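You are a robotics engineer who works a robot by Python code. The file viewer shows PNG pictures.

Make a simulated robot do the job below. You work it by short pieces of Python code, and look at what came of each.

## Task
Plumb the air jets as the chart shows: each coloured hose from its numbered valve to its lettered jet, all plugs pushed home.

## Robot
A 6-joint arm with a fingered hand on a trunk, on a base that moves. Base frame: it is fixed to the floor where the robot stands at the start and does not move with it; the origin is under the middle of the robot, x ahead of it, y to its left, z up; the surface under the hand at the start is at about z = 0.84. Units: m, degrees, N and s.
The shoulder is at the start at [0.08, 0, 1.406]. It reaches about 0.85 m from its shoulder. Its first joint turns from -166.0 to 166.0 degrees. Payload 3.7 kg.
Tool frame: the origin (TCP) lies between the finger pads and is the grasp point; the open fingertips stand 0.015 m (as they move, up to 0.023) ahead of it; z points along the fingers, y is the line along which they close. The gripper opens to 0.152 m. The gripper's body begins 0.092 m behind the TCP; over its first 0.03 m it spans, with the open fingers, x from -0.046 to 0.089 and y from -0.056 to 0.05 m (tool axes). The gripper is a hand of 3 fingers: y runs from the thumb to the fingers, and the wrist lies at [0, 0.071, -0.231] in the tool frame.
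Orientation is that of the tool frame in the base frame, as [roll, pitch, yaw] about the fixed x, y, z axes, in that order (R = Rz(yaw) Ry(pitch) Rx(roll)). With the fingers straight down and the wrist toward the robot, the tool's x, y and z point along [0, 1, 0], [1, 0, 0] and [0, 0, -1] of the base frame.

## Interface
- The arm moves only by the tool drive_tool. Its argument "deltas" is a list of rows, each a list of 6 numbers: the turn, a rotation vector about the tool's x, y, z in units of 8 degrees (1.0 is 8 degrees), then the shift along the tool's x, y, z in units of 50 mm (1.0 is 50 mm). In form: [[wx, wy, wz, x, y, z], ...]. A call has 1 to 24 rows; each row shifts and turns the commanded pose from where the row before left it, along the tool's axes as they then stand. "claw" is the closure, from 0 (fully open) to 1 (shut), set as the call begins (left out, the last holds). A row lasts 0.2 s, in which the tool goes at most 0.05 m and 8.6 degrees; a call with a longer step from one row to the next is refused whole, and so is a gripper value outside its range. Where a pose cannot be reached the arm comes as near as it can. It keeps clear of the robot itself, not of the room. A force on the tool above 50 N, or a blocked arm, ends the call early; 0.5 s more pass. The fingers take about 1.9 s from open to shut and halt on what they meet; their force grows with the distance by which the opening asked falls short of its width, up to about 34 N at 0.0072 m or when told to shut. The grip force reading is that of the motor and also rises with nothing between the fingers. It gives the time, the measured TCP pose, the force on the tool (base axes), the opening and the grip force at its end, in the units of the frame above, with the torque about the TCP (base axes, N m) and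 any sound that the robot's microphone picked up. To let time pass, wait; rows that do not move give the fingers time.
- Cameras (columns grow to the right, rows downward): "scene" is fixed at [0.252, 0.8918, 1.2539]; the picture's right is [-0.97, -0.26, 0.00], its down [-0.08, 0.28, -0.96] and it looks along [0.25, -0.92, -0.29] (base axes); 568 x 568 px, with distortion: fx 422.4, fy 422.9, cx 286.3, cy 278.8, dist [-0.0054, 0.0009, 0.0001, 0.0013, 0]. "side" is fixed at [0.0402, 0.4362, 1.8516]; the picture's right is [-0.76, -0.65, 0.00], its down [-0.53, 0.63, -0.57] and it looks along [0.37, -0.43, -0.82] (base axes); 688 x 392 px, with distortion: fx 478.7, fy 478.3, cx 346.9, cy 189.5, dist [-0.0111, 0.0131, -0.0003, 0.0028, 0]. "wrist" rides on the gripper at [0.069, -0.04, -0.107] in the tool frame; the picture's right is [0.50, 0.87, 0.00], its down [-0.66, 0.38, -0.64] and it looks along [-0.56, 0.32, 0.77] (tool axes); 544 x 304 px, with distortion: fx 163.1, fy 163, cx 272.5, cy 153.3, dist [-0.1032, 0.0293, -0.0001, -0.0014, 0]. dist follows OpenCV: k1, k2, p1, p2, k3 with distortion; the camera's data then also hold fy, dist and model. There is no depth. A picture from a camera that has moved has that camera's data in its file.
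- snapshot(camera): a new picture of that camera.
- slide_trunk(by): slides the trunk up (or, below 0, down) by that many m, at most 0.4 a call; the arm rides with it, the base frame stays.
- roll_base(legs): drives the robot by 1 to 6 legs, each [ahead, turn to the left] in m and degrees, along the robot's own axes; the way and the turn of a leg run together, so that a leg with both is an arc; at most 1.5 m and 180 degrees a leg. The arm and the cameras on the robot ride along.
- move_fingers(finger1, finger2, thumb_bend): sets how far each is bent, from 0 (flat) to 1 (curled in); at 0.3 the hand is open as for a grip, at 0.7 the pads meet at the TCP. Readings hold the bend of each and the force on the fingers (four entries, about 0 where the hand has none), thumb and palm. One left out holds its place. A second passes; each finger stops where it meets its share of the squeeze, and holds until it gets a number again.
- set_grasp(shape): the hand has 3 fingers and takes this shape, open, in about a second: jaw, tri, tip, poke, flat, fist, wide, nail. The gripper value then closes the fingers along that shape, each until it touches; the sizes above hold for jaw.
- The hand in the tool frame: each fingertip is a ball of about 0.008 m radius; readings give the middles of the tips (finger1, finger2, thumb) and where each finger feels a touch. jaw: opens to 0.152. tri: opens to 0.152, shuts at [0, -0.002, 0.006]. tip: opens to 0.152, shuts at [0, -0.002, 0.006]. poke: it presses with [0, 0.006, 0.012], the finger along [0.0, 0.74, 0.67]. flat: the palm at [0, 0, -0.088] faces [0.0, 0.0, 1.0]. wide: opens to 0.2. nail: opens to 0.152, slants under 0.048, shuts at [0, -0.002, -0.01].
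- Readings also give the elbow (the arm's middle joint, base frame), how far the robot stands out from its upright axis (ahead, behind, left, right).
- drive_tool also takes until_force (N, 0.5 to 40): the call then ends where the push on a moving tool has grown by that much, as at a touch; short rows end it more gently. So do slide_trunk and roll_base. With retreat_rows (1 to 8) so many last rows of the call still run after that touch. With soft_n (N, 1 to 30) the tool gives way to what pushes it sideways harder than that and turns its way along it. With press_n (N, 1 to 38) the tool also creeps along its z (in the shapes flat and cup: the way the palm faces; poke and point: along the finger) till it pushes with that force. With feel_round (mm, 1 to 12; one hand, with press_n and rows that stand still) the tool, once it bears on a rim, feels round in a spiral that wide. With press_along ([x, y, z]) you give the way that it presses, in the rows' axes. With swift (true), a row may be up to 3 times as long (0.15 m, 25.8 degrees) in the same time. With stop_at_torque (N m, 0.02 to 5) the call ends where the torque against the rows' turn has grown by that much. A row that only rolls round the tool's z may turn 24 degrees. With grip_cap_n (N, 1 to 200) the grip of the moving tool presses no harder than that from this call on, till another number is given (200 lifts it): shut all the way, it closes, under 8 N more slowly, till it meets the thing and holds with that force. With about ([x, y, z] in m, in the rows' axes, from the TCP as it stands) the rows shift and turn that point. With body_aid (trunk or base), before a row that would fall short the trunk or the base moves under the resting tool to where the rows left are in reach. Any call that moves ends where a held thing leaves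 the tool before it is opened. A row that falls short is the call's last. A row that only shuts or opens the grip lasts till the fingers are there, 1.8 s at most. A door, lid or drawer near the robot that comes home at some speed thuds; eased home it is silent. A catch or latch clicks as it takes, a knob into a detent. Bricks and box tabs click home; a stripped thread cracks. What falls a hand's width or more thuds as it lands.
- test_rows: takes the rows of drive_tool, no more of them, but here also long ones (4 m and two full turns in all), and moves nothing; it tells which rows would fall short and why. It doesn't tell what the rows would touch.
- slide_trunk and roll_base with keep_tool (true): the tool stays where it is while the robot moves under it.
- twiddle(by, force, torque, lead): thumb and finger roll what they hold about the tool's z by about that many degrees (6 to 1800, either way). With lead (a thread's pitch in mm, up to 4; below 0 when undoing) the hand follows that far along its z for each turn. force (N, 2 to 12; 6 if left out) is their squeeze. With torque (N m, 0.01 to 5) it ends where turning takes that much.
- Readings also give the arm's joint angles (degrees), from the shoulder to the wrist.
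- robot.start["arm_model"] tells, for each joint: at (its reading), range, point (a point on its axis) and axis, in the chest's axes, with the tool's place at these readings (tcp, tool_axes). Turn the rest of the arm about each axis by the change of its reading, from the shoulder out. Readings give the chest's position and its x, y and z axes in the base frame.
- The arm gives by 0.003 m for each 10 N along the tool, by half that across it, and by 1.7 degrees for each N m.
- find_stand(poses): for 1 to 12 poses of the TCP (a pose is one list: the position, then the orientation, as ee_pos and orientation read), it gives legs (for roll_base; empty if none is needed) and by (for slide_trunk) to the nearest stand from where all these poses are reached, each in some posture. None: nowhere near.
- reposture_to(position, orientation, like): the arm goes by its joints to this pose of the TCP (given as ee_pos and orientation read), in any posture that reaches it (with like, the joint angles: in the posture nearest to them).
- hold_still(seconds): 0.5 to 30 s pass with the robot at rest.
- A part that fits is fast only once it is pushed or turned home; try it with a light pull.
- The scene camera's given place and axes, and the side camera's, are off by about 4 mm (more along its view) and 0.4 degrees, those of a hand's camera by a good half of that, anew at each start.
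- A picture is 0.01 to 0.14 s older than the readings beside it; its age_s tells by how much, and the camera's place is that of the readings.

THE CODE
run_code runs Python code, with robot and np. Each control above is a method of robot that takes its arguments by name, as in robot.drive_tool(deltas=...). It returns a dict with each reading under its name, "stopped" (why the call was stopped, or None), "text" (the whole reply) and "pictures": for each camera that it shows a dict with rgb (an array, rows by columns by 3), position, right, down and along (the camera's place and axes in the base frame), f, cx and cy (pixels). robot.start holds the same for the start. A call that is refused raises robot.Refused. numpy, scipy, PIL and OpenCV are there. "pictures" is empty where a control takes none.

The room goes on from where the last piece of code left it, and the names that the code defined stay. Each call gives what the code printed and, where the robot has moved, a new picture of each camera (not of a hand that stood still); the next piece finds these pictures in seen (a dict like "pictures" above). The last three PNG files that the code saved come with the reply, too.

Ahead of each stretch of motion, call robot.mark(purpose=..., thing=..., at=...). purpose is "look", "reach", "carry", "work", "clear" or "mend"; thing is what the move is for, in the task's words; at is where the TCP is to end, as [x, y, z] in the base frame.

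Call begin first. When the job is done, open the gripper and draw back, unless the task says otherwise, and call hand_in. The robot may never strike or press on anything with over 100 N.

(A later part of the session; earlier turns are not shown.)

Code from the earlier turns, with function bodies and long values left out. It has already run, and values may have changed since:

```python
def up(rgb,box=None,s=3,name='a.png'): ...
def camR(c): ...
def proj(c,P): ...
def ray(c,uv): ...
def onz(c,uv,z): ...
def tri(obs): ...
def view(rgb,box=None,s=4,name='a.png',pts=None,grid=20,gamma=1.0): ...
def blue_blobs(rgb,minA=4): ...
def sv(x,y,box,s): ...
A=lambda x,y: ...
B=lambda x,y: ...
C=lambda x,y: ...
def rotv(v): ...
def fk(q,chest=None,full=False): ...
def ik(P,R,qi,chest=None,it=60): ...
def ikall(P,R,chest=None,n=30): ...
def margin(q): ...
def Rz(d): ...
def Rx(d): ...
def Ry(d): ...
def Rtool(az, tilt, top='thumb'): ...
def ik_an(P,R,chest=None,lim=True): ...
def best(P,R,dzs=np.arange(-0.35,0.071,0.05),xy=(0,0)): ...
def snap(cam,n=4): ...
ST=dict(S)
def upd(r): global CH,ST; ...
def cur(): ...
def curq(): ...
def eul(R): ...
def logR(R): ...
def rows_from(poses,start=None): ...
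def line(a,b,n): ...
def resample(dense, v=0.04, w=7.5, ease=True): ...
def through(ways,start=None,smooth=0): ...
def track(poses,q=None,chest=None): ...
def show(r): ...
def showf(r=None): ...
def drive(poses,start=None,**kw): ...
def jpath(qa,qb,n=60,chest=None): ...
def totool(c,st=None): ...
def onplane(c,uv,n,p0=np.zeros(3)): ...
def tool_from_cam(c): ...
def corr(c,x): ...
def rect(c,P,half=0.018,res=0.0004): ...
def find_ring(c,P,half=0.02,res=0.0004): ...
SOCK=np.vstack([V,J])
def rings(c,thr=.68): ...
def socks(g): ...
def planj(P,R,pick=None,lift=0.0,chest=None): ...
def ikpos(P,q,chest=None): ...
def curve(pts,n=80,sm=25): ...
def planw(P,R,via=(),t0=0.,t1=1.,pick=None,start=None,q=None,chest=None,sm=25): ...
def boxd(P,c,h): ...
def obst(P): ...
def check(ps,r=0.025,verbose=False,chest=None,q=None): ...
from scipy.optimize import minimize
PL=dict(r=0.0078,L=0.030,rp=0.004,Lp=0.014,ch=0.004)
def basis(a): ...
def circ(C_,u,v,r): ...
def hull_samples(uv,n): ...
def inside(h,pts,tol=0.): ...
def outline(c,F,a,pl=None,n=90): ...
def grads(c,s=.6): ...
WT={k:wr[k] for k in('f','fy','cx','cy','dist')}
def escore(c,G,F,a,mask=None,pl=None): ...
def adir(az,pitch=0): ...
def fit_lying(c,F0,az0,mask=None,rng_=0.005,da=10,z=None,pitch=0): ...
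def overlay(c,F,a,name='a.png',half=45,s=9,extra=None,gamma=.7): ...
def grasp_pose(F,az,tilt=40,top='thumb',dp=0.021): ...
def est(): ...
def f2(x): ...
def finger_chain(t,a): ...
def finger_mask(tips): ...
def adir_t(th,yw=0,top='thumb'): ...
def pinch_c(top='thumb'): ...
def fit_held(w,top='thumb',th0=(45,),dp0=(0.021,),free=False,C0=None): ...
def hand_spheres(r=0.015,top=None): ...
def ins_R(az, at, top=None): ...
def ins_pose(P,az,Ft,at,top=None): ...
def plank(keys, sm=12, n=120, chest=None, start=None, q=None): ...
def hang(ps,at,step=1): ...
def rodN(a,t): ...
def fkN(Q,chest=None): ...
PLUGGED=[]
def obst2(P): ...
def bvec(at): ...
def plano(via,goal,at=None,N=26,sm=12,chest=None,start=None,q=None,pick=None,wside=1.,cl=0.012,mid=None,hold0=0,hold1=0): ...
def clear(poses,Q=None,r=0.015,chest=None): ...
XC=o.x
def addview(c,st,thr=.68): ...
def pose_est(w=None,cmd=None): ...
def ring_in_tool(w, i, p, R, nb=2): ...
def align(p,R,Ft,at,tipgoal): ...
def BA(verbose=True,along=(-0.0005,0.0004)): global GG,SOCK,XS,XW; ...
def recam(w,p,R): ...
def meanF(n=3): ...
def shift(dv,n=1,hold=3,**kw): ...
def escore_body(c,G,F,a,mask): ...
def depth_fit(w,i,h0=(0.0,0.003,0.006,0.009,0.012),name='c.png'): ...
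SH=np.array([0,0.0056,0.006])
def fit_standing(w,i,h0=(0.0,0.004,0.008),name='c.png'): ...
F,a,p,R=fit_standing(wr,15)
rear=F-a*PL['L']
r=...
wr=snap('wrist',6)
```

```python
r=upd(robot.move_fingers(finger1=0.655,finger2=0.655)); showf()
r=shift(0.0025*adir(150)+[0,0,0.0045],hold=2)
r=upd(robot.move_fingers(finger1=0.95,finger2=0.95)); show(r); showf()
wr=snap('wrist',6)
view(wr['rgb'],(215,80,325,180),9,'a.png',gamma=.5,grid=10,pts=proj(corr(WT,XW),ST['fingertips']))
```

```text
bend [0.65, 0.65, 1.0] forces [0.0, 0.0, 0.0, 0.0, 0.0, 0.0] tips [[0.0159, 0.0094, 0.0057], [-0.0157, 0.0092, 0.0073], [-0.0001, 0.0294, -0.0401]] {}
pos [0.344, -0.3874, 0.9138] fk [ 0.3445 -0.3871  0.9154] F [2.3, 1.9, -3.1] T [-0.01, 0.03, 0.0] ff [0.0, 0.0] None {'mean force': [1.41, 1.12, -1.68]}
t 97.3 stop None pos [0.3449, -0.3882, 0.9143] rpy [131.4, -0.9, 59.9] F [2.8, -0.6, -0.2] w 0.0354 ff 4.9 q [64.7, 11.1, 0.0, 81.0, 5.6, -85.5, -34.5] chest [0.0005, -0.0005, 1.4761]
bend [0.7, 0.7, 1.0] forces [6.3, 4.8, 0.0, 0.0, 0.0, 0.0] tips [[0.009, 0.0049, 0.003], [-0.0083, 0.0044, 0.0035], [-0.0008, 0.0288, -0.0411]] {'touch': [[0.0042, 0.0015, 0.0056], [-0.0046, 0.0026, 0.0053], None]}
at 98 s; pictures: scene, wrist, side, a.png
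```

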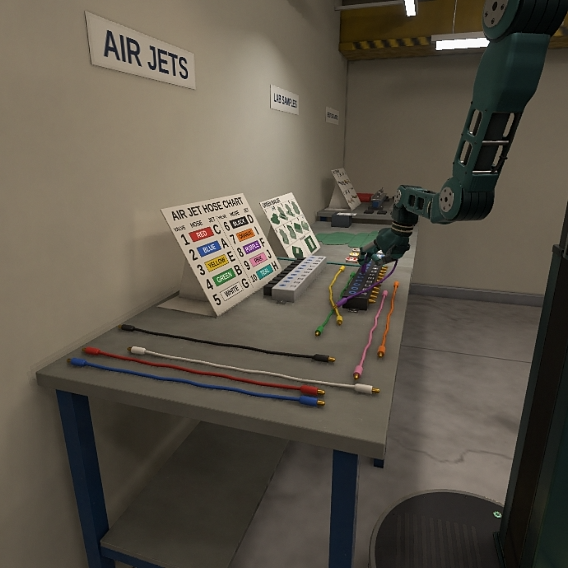

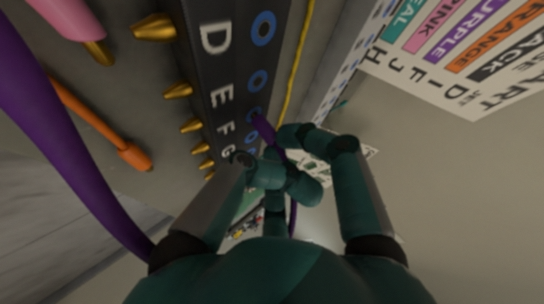

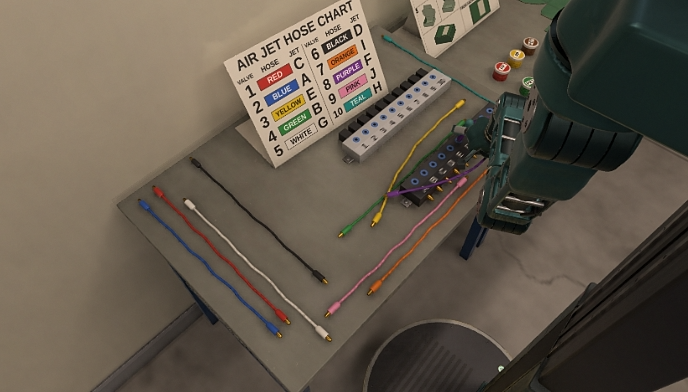

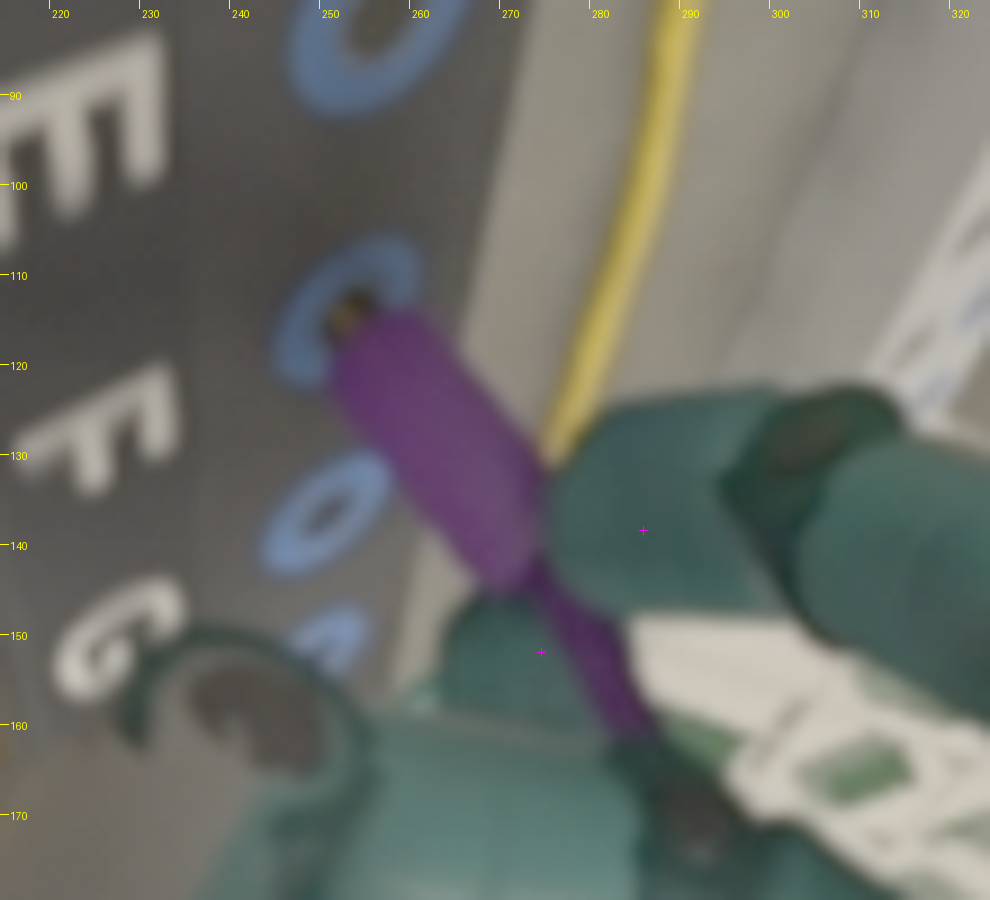

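```python
for k in range(4):
    r=shift([0.0002,0,-0.0025],n=1,hold=2); showf()
    if r['force'][2]>20 or any('sound' in k_ or 'heard' in k_ for k_ in r): break
print(r['text'][-200:])
wr=snap('wrist',6)
view(wr['rgb'],(215,80,325,180),9,'a.png',gamma=.5,grid=10,pts=proj(corr(WT,XW),ST['fingertips']))
```

```text
pos [0.3448, -0.3882, 0.9138] fk [ 0.3471 -0.3877  0.9144] F [1.7, -0.7, 5.1] T [-0.04, -0.03, 0.02] ff [8.5, 6.7] None {'mean force': [1.67, -0.86, 5.23]}
bend [0.71, 0.7, 1.0] forces [8.5, 6.7, 0.0, 0.0, 0.1, 0.1] tips [[0.009, 0.0049, 0.003], [-0.0083, 0.0044, 0.0035], [-0.0008, 0.0288, -0.0411]] {'touch': [[0.0041, 0.0021, 0.0036], [-0.0054, 0.0026, 0.005], None]}
pos [0.3453, -0.3888, 0.9147] fk [ 0.3453 -0.3888  0.9151] F [1.1, -0.8, 10.0] T [-0.04, -0.06, 0.0] ff [10.3, 8.1] None {'mean force': [1.3, -0.29, 9.18]}
bend [0.71, 0.7, 1.0] forces [10.3, 8.1, 0.0, 0.1, 0.1, 0.1] tips [[0.009, 0.0049, 0.003], [-0.0083, 0.0046, 0.0024], [0.0003, 0.0292, -0.0398]] {'touch': [[0.0035, 0.0012, 0.0042], [-0.0047, 0.0019, 0.0037], None]}
pos [0.3457, -0.3889, 0.9143] fk [ 0.3455 -0.3883  0.9143] F [1.7, -0.7, 12.5] T [-0.06, -0.04, -0.01] ff [11.9, 9.2] None {'mean force': [1.42, -0.4, 13.13]}
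bend [0.71, 0.7, 1.0] forces [11.9, 9.2, 0.1, 0.0, 0.0, 0.0] tips [[0.0093, 0.006, 0.0015], [-0.0083, 0.0046, 0.0024], [0.0003, 0.0292, -0.0398]] {'touch': [[0.0033, 0.0024, 0.0045], [-0.005, 0.0019, 0.0037], None]}
pos [0.3473, -0.3891, 0.9136] fk [ 0.3474 -0.3902  0.9123] F [1.3, 0.4, 16.9] T [0.0, -0.07, 0.0] ff [13.5, 10.3] None {'mean force': [1.37, -0.25, 17.0]}
bend [0.71, 0.7, 1.0] forces [13.5, 10.3, 0.1, 0.0, 0.0, 0.0] tips [[0.0093, 0.006, 0.0015], [-0.0083, 0.0046, 0.0024], [0.0003, 0.0292, -0.0398]] {'touch': [[0.0041, 0.0019, 0.0044], [-0.0049, 0.0023, 0.0036], None]}
 x, y, heading: [0.0006, -0.0011, -0.0]
stands out: [0.374, 0.268, 0.304, 0.432]
chest position: [-0.0009, 0.0013, 1.4734]
chest axes: [[1.0, 0.0, 0.0011], [0.0, 1.0, -0.0014], [-0.0011, 0.0014, 1.0]]
at 101 s; pictures: scene, wrist, side, a.png
```

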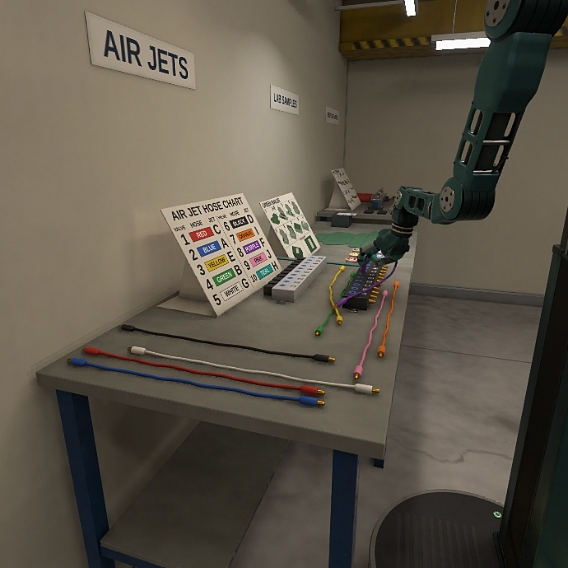

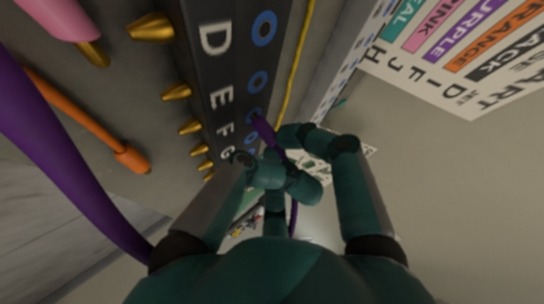

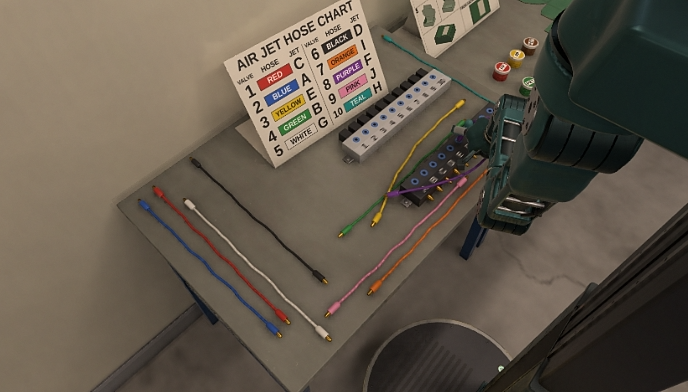

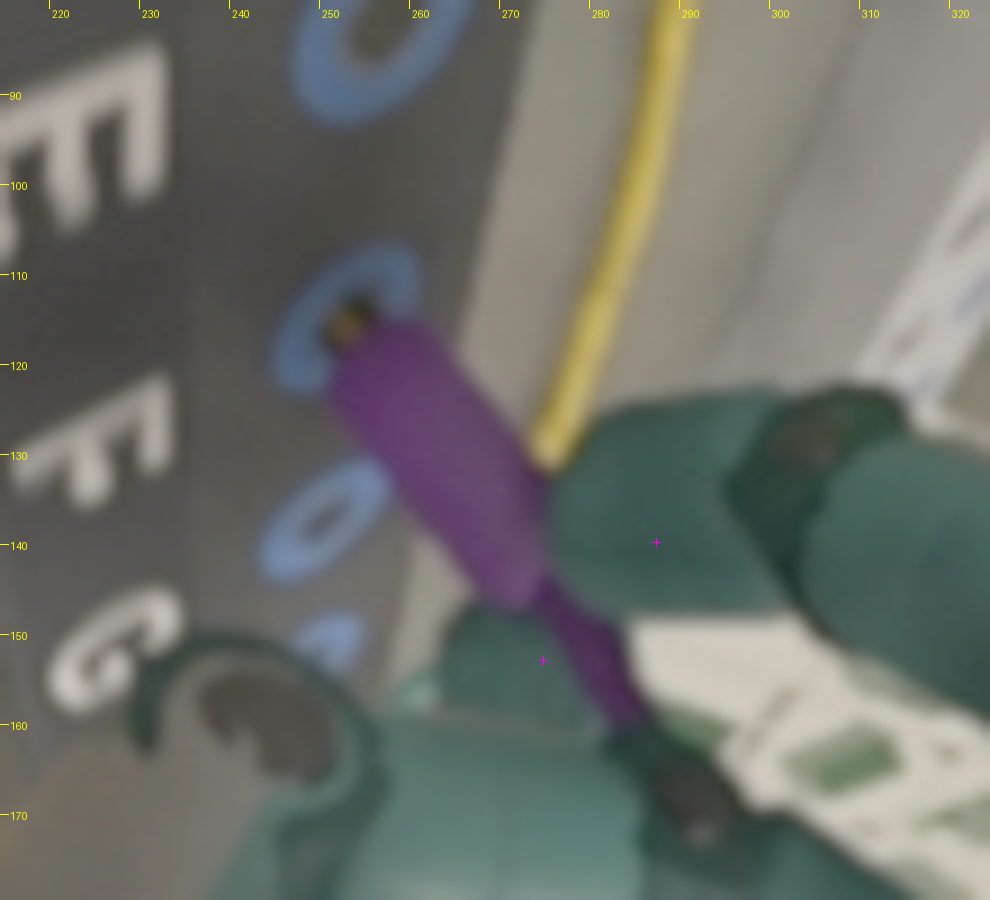

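```python
p,R=pose_est(wr); dl,ob,cw=ring_in_tool(wr,15,p,R); Ho=SOCK[15]+dl
tc=np.mean([ST['touch'][0],ST['touch'][1]],0); print('touch mid rel. socket',p+R@tc-Ho,'tips mid',p+R@pinch_c()-Ho)
for gap,lean in ((0.0055,(4,0)),):
    a=np.array([lean[0]/57.3,lean[1]/57.3,-1]); a/=np.linalg.norm(a)
    overlay(cw,Ho-a*gap,a,'a.png',half=25,s=18,extra=proj(cw,[Ho,Ho+[0,0,.035]]),gamma=.45)
sc1=snap('scene',10); view(sc1['rgb'],(345,245,385,285),22,'b.png',gamma=.5,grid=5,pts=proj(corr(sc1,XC),[Ho,Ho+[0,0,.035]]))
```

```text
touch mid rel. socket [-0.0045  0.0017  0.0372] tips mid [-0.0036  0.0022  0.041 ]
at 101 s; pictures: a.png, b.png
```

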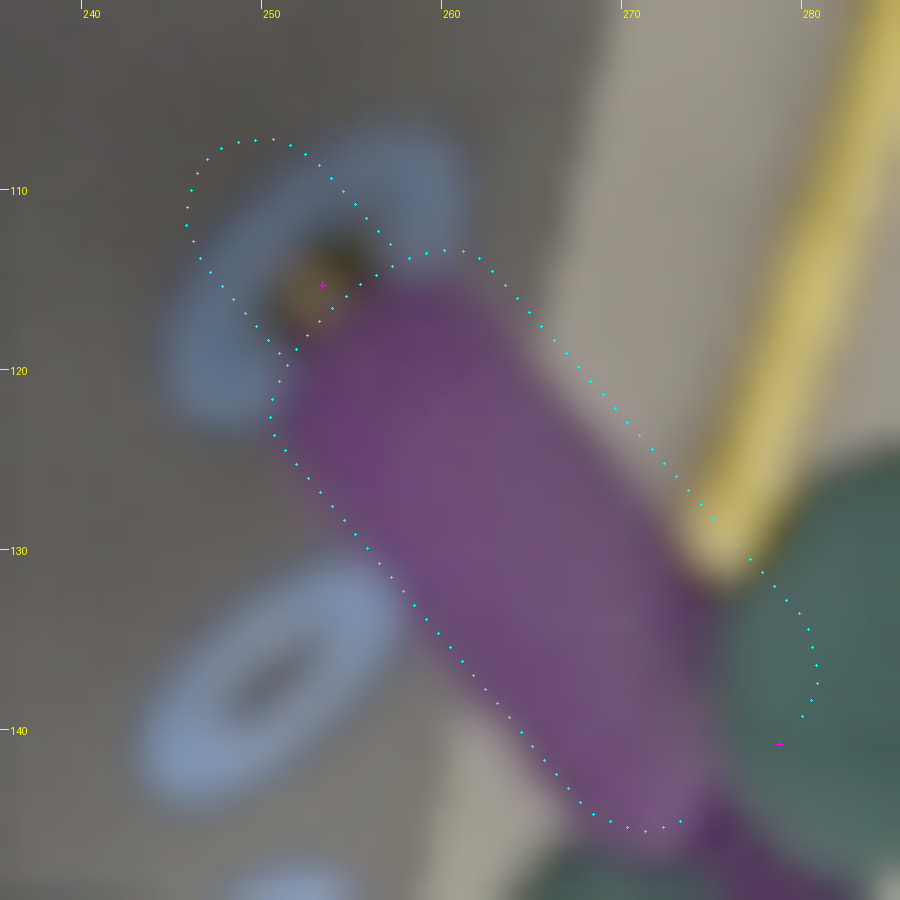

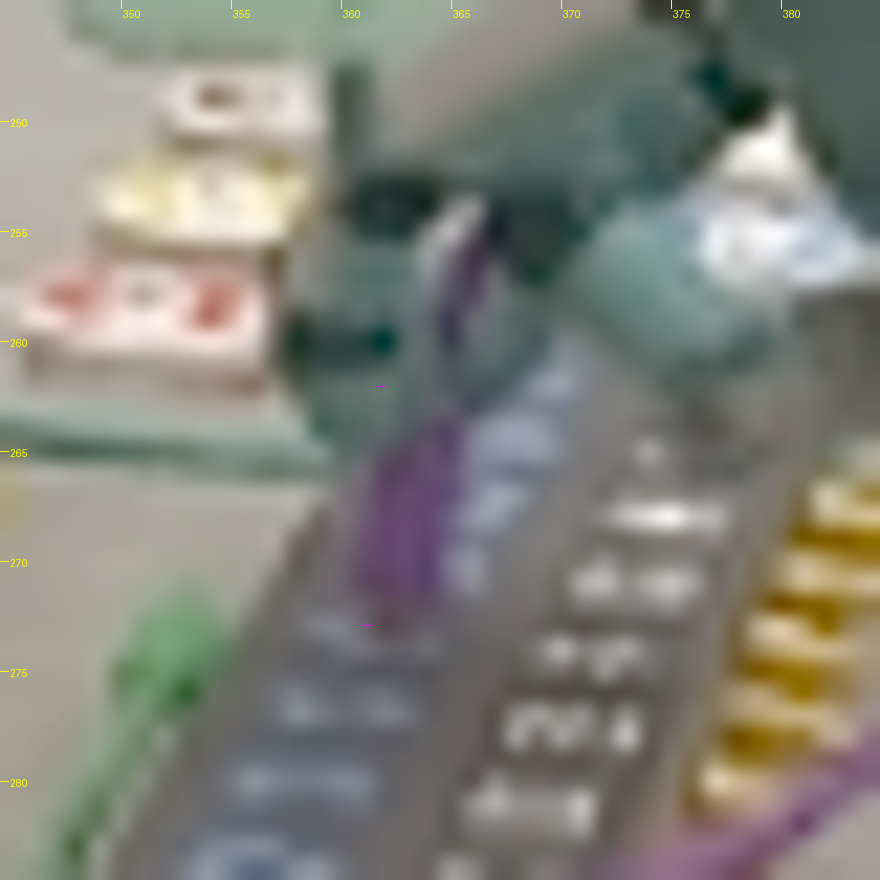

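```python
for k in range(3):
    r=shift([0.0016,-0.0006,0],n=1,hold=2); showf()
wr=snap('wrist',6)
p,R=pose_est(wr); dl,ob,cw=ring_in_tool(wr,15,p,R); Ho=SOCK[15]+dl
tc=np.mean([ST['touch'][0],ST['touch'][1]],0); print('touch mid rel. socket',p+R@tc-Ho,'tips mid',p+R@pinch_c()-Ho)
view(wr['rgb'],(215,80,325,180),9,'a.png',gamma=.5,grid=10,pts=proj(cw,[Ho,Ho+[0,0,.035]]))
```

```text
pos [0.3476, -0.3897, 0.9126] fk [ 0.3479 -0.3906  0.9114] F [0.4, 0.2, 18.0] T [0.01, -0.05, 0.0] ff [13.8, 10.5] None {'mean force': [0.8, 0.35, 17.78]}
bend [0.71, 0.7, 1.0] forces [13.8, 10.5, 0.0, 0.1, 0.0, 0.0] tips [[0.0093, 0.006, 0.0015], [-0.0083, 0.0046, 0.0024], [0.0003, 0.0292, -0.0398]] {'touch': [[0.0045, 0.0022, 0.0025], [-0.0052, 0.0027, 0.0041], None]}
pos [0.3496, -0.3905, 0.9126] fk [ 0.3499 -0.3913  0.9113] F [1.0, 0.2, 14.8] T [-0.03, -0.05, -0.02] ff [11.5, 10.2] None {'mean force': [0.54, -0.15, 14.47]}
bend [0.71, 0.7, 1.0] forces [11.5, 10.2, 0.0, 0.1, 0.0, 0.1] tips [[0.0093, 0.006, 0.0015], [-0.0083, 0.0046, 0.0024], [0.0003, 0.0292, -0.0398]] {'touch': [[0.0036, 0.0024, 0.0027], [-0.0053, 0.0022, 0.0042], None]}
pos [0.3506, -0.3907, 0.9104] fk [ 0.3508 -0.391   0.91  ] F [0.4, 0.8, 13.0] T [-0.03, -0.04, 0.01] ff [11.1, 9.4] None {'mean force': [0.59, 0.57, 12.78]}
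bend [0.71, 0.7, 1.0] forces [11.1, 9.4, 0.0, 0.1, 0.0, 0.0] tips [[0.0093, 0.006, 0.0015], [-0.0083, 0.0046, 0.0024], [0.0003, 0.0292, -0.0398]] {'touch': [[0.0035, 0.0019, 0.0034], [-0.0046, 0.0017, 0.0038], None]}
touch mid rel. socket [-0.0013  0.0007  0.0351] tips mid [0.0002 0.001  0.0388]
at 103 s; pictures: scene, wrist, side, a.png
```

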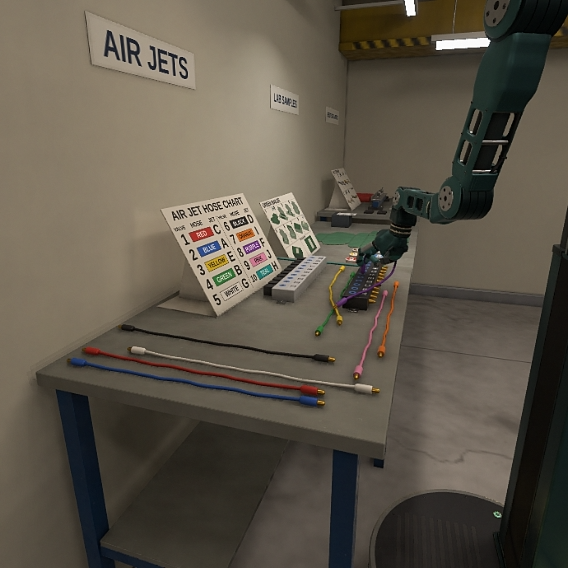

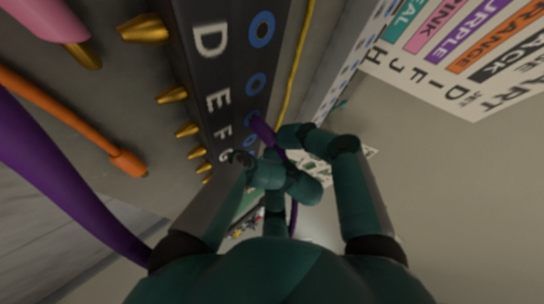

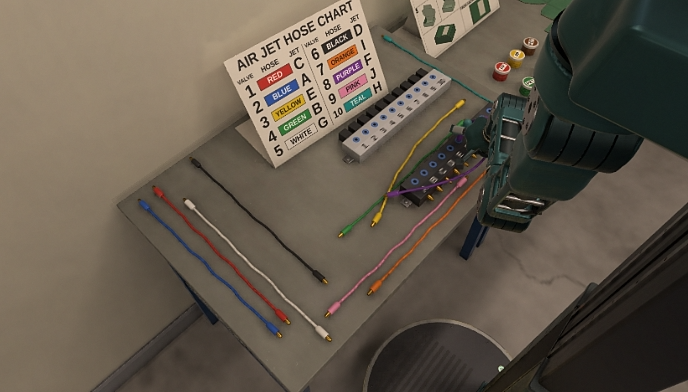

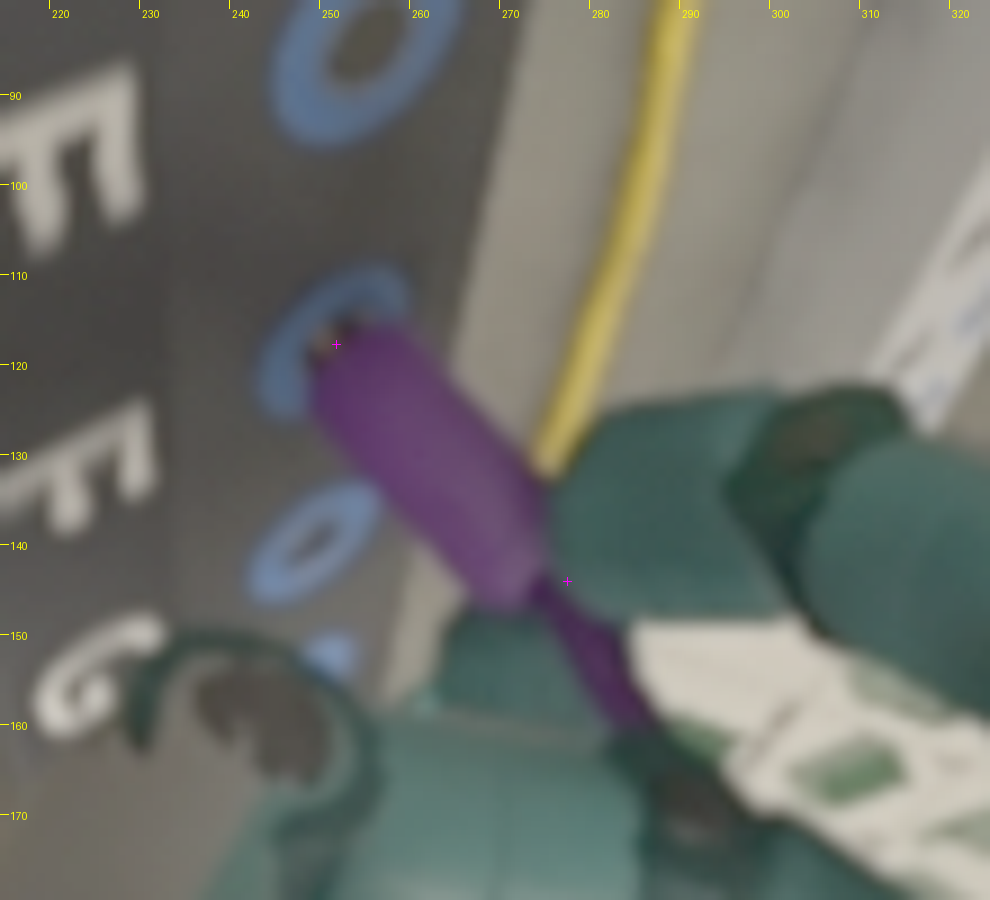

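```python
for k in range(6):
    r=shift([0.0008 if k<2 else 0,-0.0003 if k<2 else 0,-0.0025],n=1,hold=2)
    if r['force'][2]>24: break
showf(); print(r['text'][-200:])
wr=snap('wrist',6)
p,R=pose_est(wr); dl,ob,cw=ring_in_tool(wr,15,p,R); Ho=SOCK[15]+dl
tc=np.mean([ST['touch'][0],ST['touch'][1]],0); print('touch mid rel. socket',p+R@tc-Ho,'tips mid',p+R@pinch_c()-Ho)
view(wr['rgb'],(215,80,325,180),9,'a.png',gamma=.5,grid=10,pts=proj(cw,[Ho,Ho+[0,0,.029]]))
```

```text
pos [0.3523, -0.391, 0.9067] fk [ 0.3513 -0.3909  0.9065] F [0.0, 0.5, 10.3] T [-0.01, -0.02, 0.02] ff [10.3, 8.6] None {'mean force': [0.41, 0.22, 10.09], 'heard': 'snap'}
pos [0.352, -0.3906, 0.905] fk [ 0.352  -0.3916  0.9057] F [0.4, 2.9, 16.3] T [0.01, 0.0, 0.02] ff [12.3, 9.1] None {'mean force': [-0.23, 1.14, 15.08]}
pos [0.3524, -0.3906, 0.9047] fk [ 0.352  -0.3923  0.9059] F [-0.7, 2.3, 17.1] T [-0.02, -0.02, 0.0] ff [12.7, 9.9] None {'mean force': [-0.88, 1.97, 17.41]}
pos [0.3529, -0.392, 0.9067] fk [ 0.3533 -0.3919  0.9061] F [-0.5, 3.1, 22.3] T [-0.02, -0.04, -0.01] ff [14.5, 10.8] None {'mean force': [-0.09, 1.95, 21.19]}
pos [0.3529, -0.3919, 0.9064] fk [ 0.3538 -0.3927  0.9064] F [0.0, 2.0, 24.9] T [-0.04, -0.02, -0.03] ff [15.2, 11.8] None {'mean force': [0.62, 2.04, 24.73]}
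bend [0.71, 0.7, 1.0] forces [15.2, 11.8, 0.0, 0.0, 0.0, 0.0] tips [[0.0088, 0.005, 0.0019], [-0.0094, 0.0054, 0.0021], [0.0003, 0.0292, -0.0398]] {'touch': [[0.0042, 0.0021, 0.0013], [-0.0055, 0.0029, 0.0021], None]}
t x, y, heading: [0.0006, -0.0011, -0.0]
stands out: [0.38, 0.268, 0.304, 0.434]
chest position: [-0.0016, 0.0026, 1.4752]
chest axes: [[1.0, 0.0, 0.0019], [0.0, 1.0, -0.0026], [-0.0019, 0.0026, 1.0]]
touch mid rel. socket [-0.0001  0.0004  0.0314] tips mid [ 0.0018 -0.0003  0.0332]
at 107 s; pictures: scene, wrist, side, a.png
```

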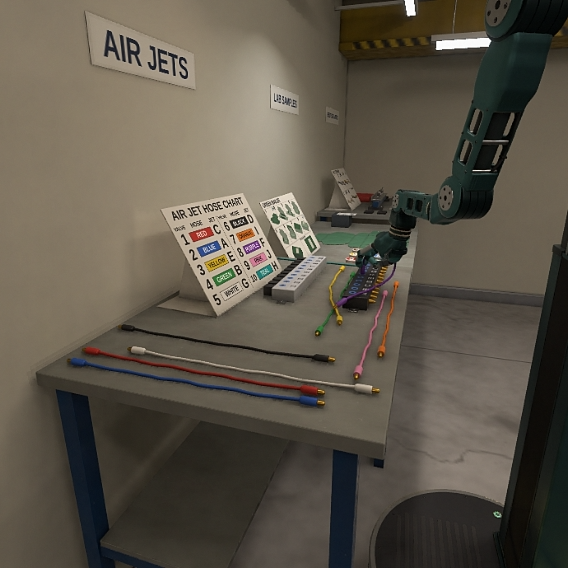

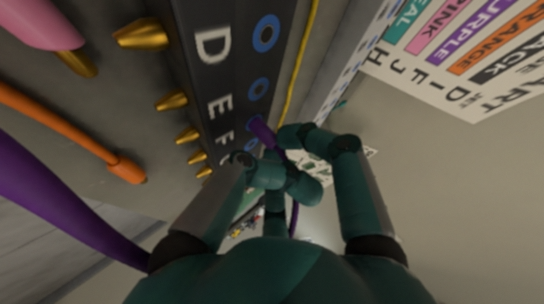

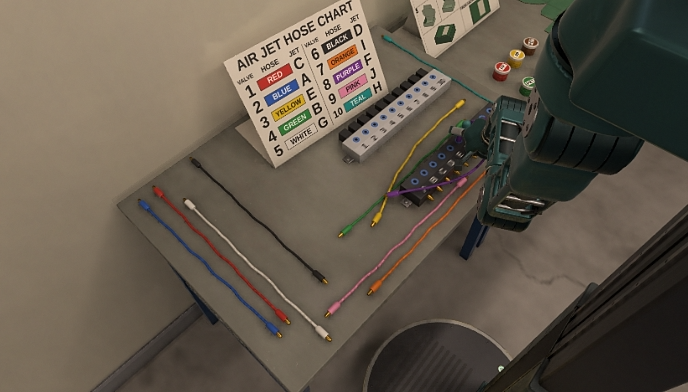

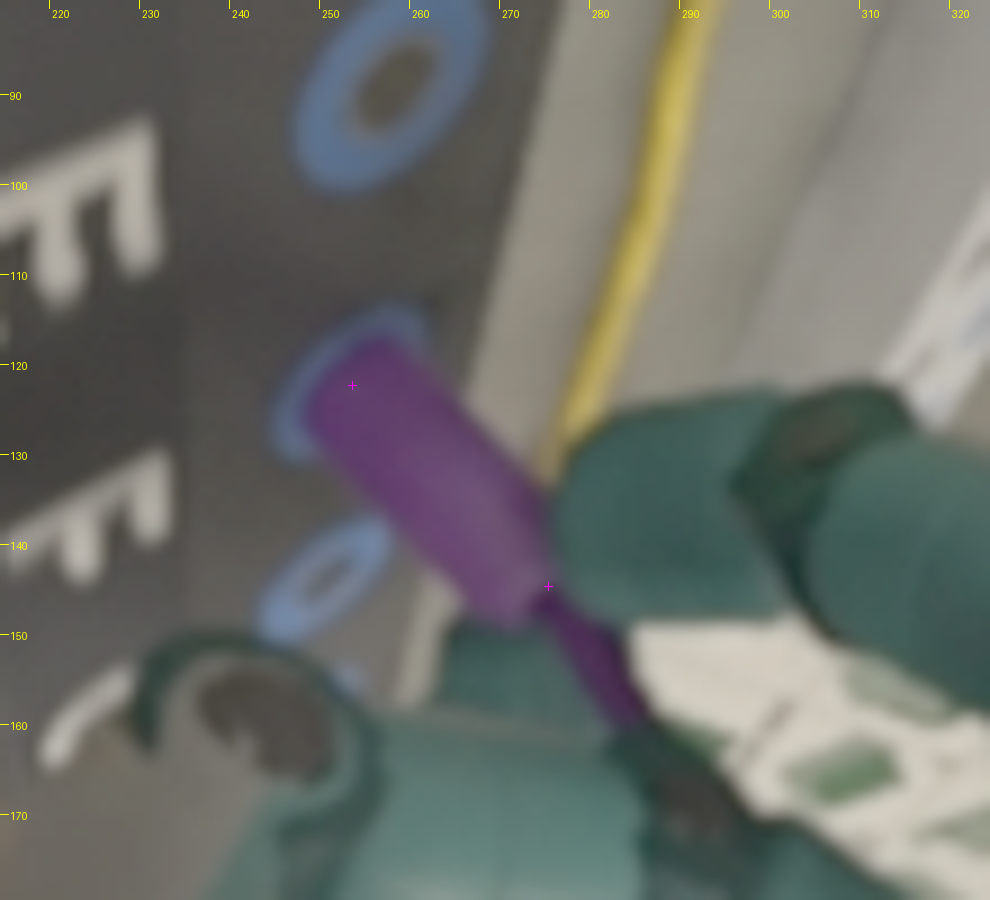

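```python
PLUGGED.append(15)
robot.mark(purpose='clear',thing='purple plug in jet F',at=[0.27,-0.335,1.02])
r=shift([-0.001,0.002,0.0145],n=2,hold=0)
r=upd(robot.move_fingers(finger1=0.58,finger2=0.58)); show(r); showf()
p,R=cur()
ps=resample(through([(p-R[:,2]*0.035+[0,0,0.0],R),(p-R[:,2]*0.12+[0,0,0.03],R)],smooth=5),v=0.025); check(ps,r=0.03)
r=drive(ps)
sc1=snap('scene'); sd1=snap('side'); wr=snap('wrist')
view(sc1['rgb'],(250,170,440,370),6,'b.png',gamma=.7)
view(sd1['rgb'],(290,60,520,260),5,'c.png',gamma=.7)
```

```text
pos [0.3514, -0.3899, 0.9078] fk [ 0.3515 -0.3892  0.9072] F [1.4, -3.4, 1.1] T [0.0, 0.0, -0.01] ff [6.3, 7.4] None {}
t 109.0 stop None pos [0.352, -0.3869, 0.9058] rpy [131.7, -1.1, 60.0] F [3.0, 1.5, -4.0] w 0.0403 ff 0.1 q [63.8, 11.8, 0.0, 77.9, 5.5, -83.4, -33.8] chest [0.0022, 0.0014, 1.4747]
bend [0.57, 0.58, 0.99] forces [0.1, 0.1, 0.0, 0.0, 0.0, 0.1] tips [[0.0295, 0.0171, 0.0062], [-0.0272, 0.0156, 0.0061], [0.0001, 0.0282, -0.0396]] {}
rows 7 joint margin 3.6 max step 7.0 q3min 82.0 {'jet': (0.0336, 0, 10), 'plugs': (0.0058, 0, 4)}
t 110.9 stop None pos [0.2711, -0.3431, 1.0166] rpy [131.6, -1.0, 59.6] F [0.4, 0.2, 0.5] w 0.0398 ff 0.1 q [73.9, 1.7, 0.0, 115.2, 7.0, -111.3, -40.7] chest [-0.0004, 0.0006, 1.4747]
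at 112 s; pictures: scene, wrist, side, b.png, c.png
```

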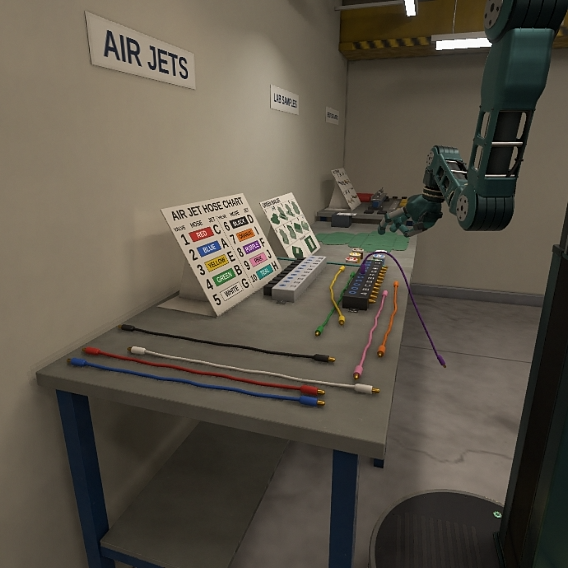

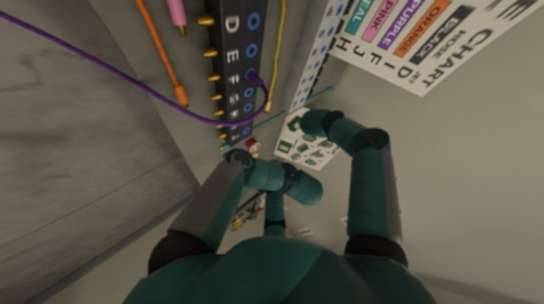

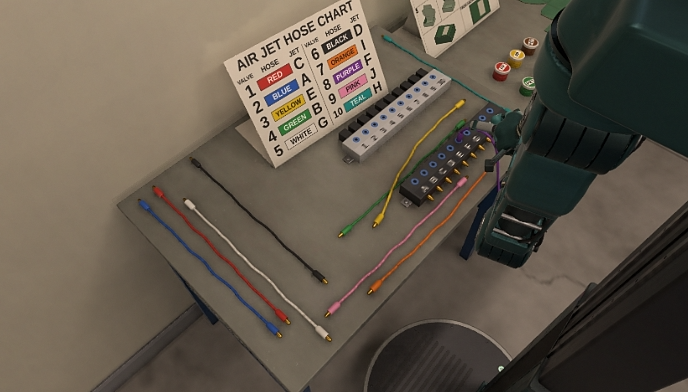

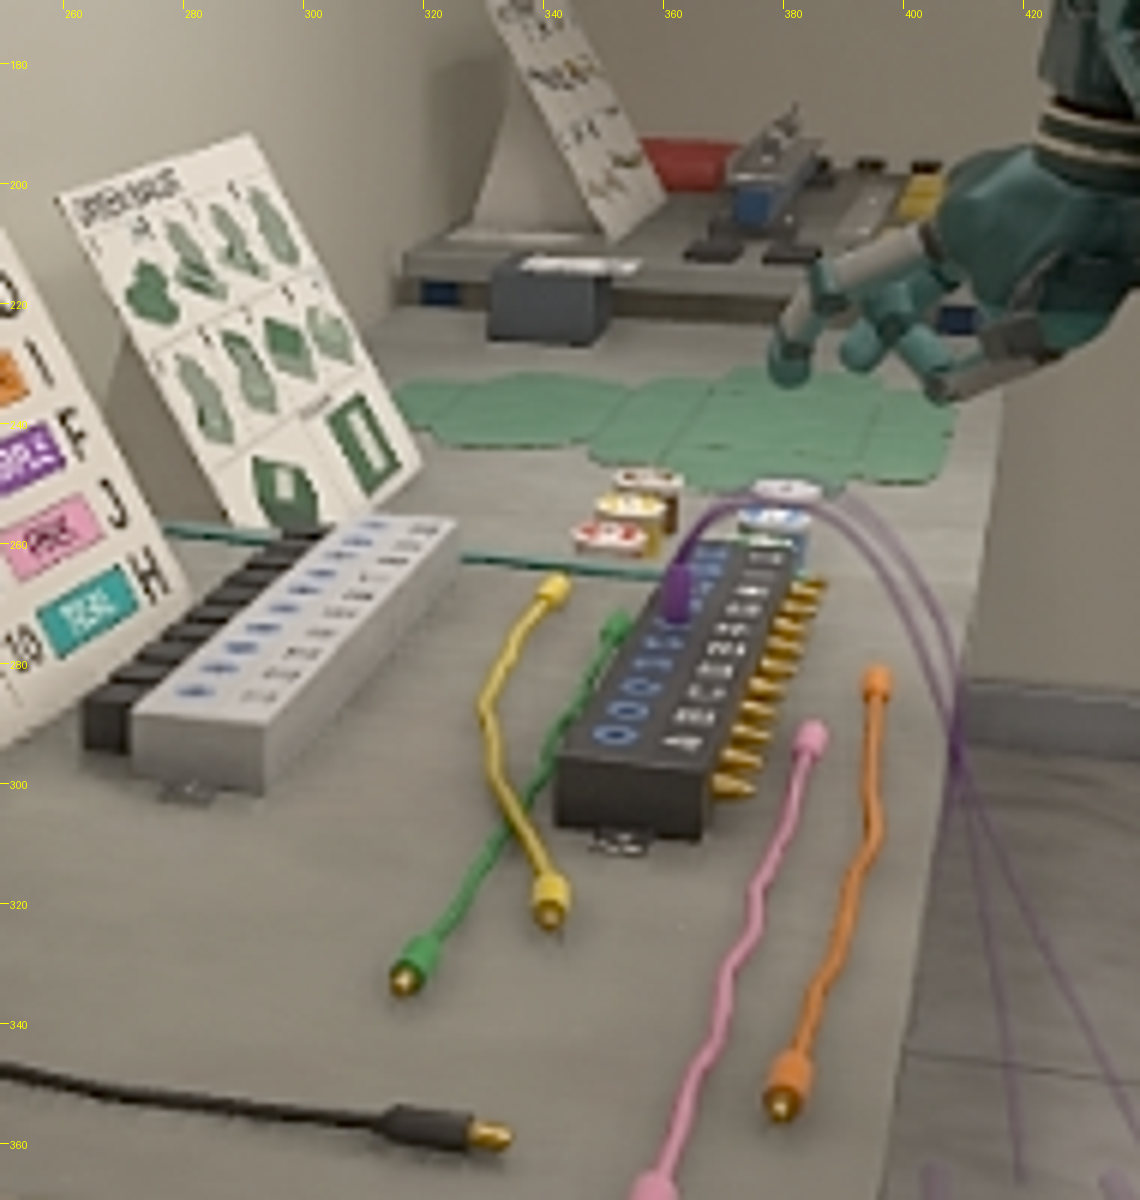

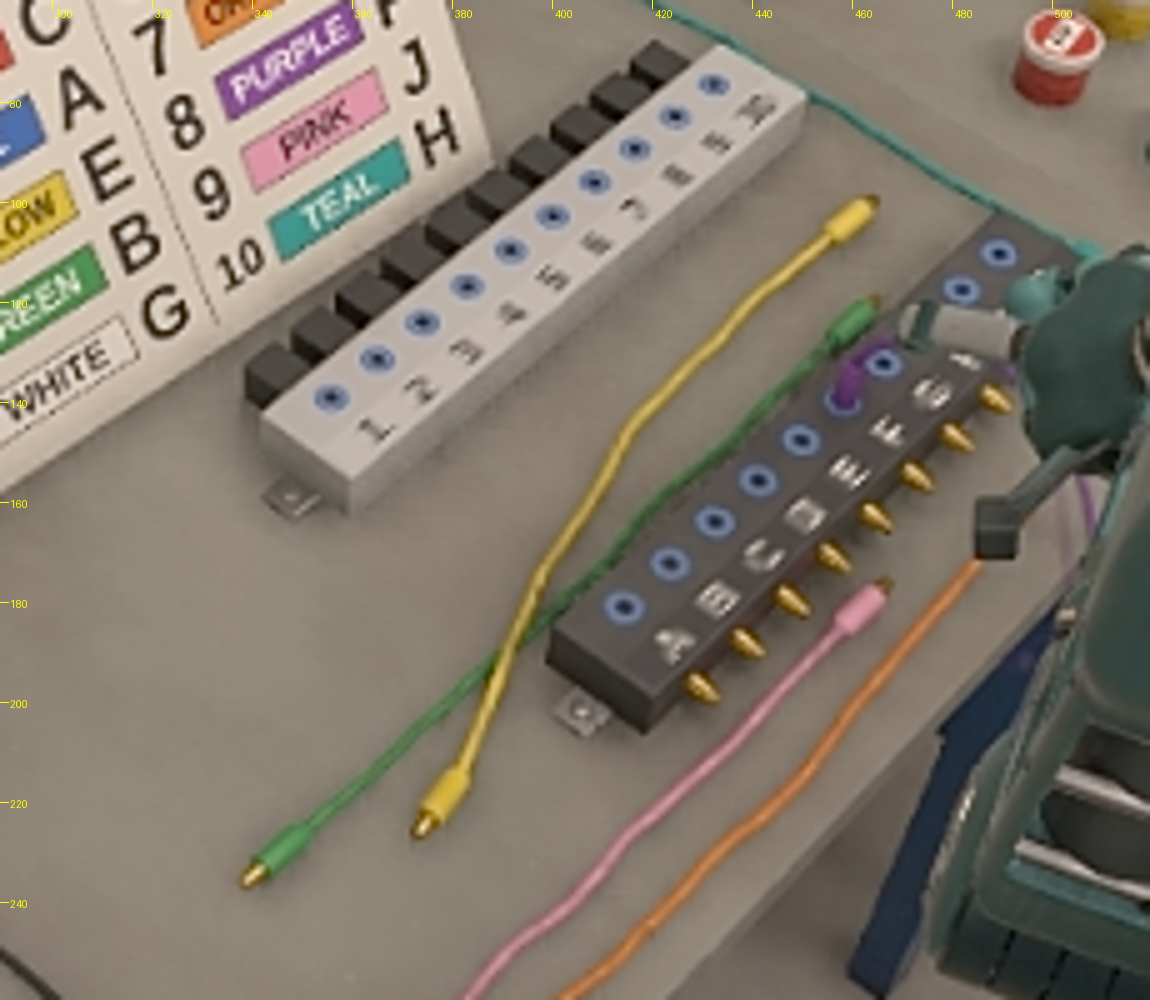

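```python
r=upd(robot.hold_still(seconds=4))
L=[robot.snapshot(camera='scene')['pictures']['scene'] for i in range(3)]
sc1=snap('scene',1); sd1=snap('side',1); wr=snap('wrist',1)
def purple(rgb):
    f=rgb.astype(float); return (f[...,0]-f[...,1]>12)&(f[...,2]-f[...,1]>12)&(f[...,2]>f[...,0]-5)
for c_ in L+[sc1]:
    m=purple(c_['rgb']); m[:300]=0; m[:,:400]=0; ys,xs=np.nonzero(m); print(xs[ys>ys.max()-8].mean(),ys.max())
view(sc1['rgb'],(340,230,480,400),7,'a.png',gamma=.6)
view(sd1['rgb'],(430,90,560,260),6,'b.png',gamma=.6)
view(wr['rgb'],(0,0,300,180),4.5,'c.png',gamma=.6)
```

```text
411.22222222222223 364
411.1621621621622 364
411.1621621621622 364
411.10526315789474 364
at 119 s; pictures: scene, wrist, side, a.png, b.png, c.png
```

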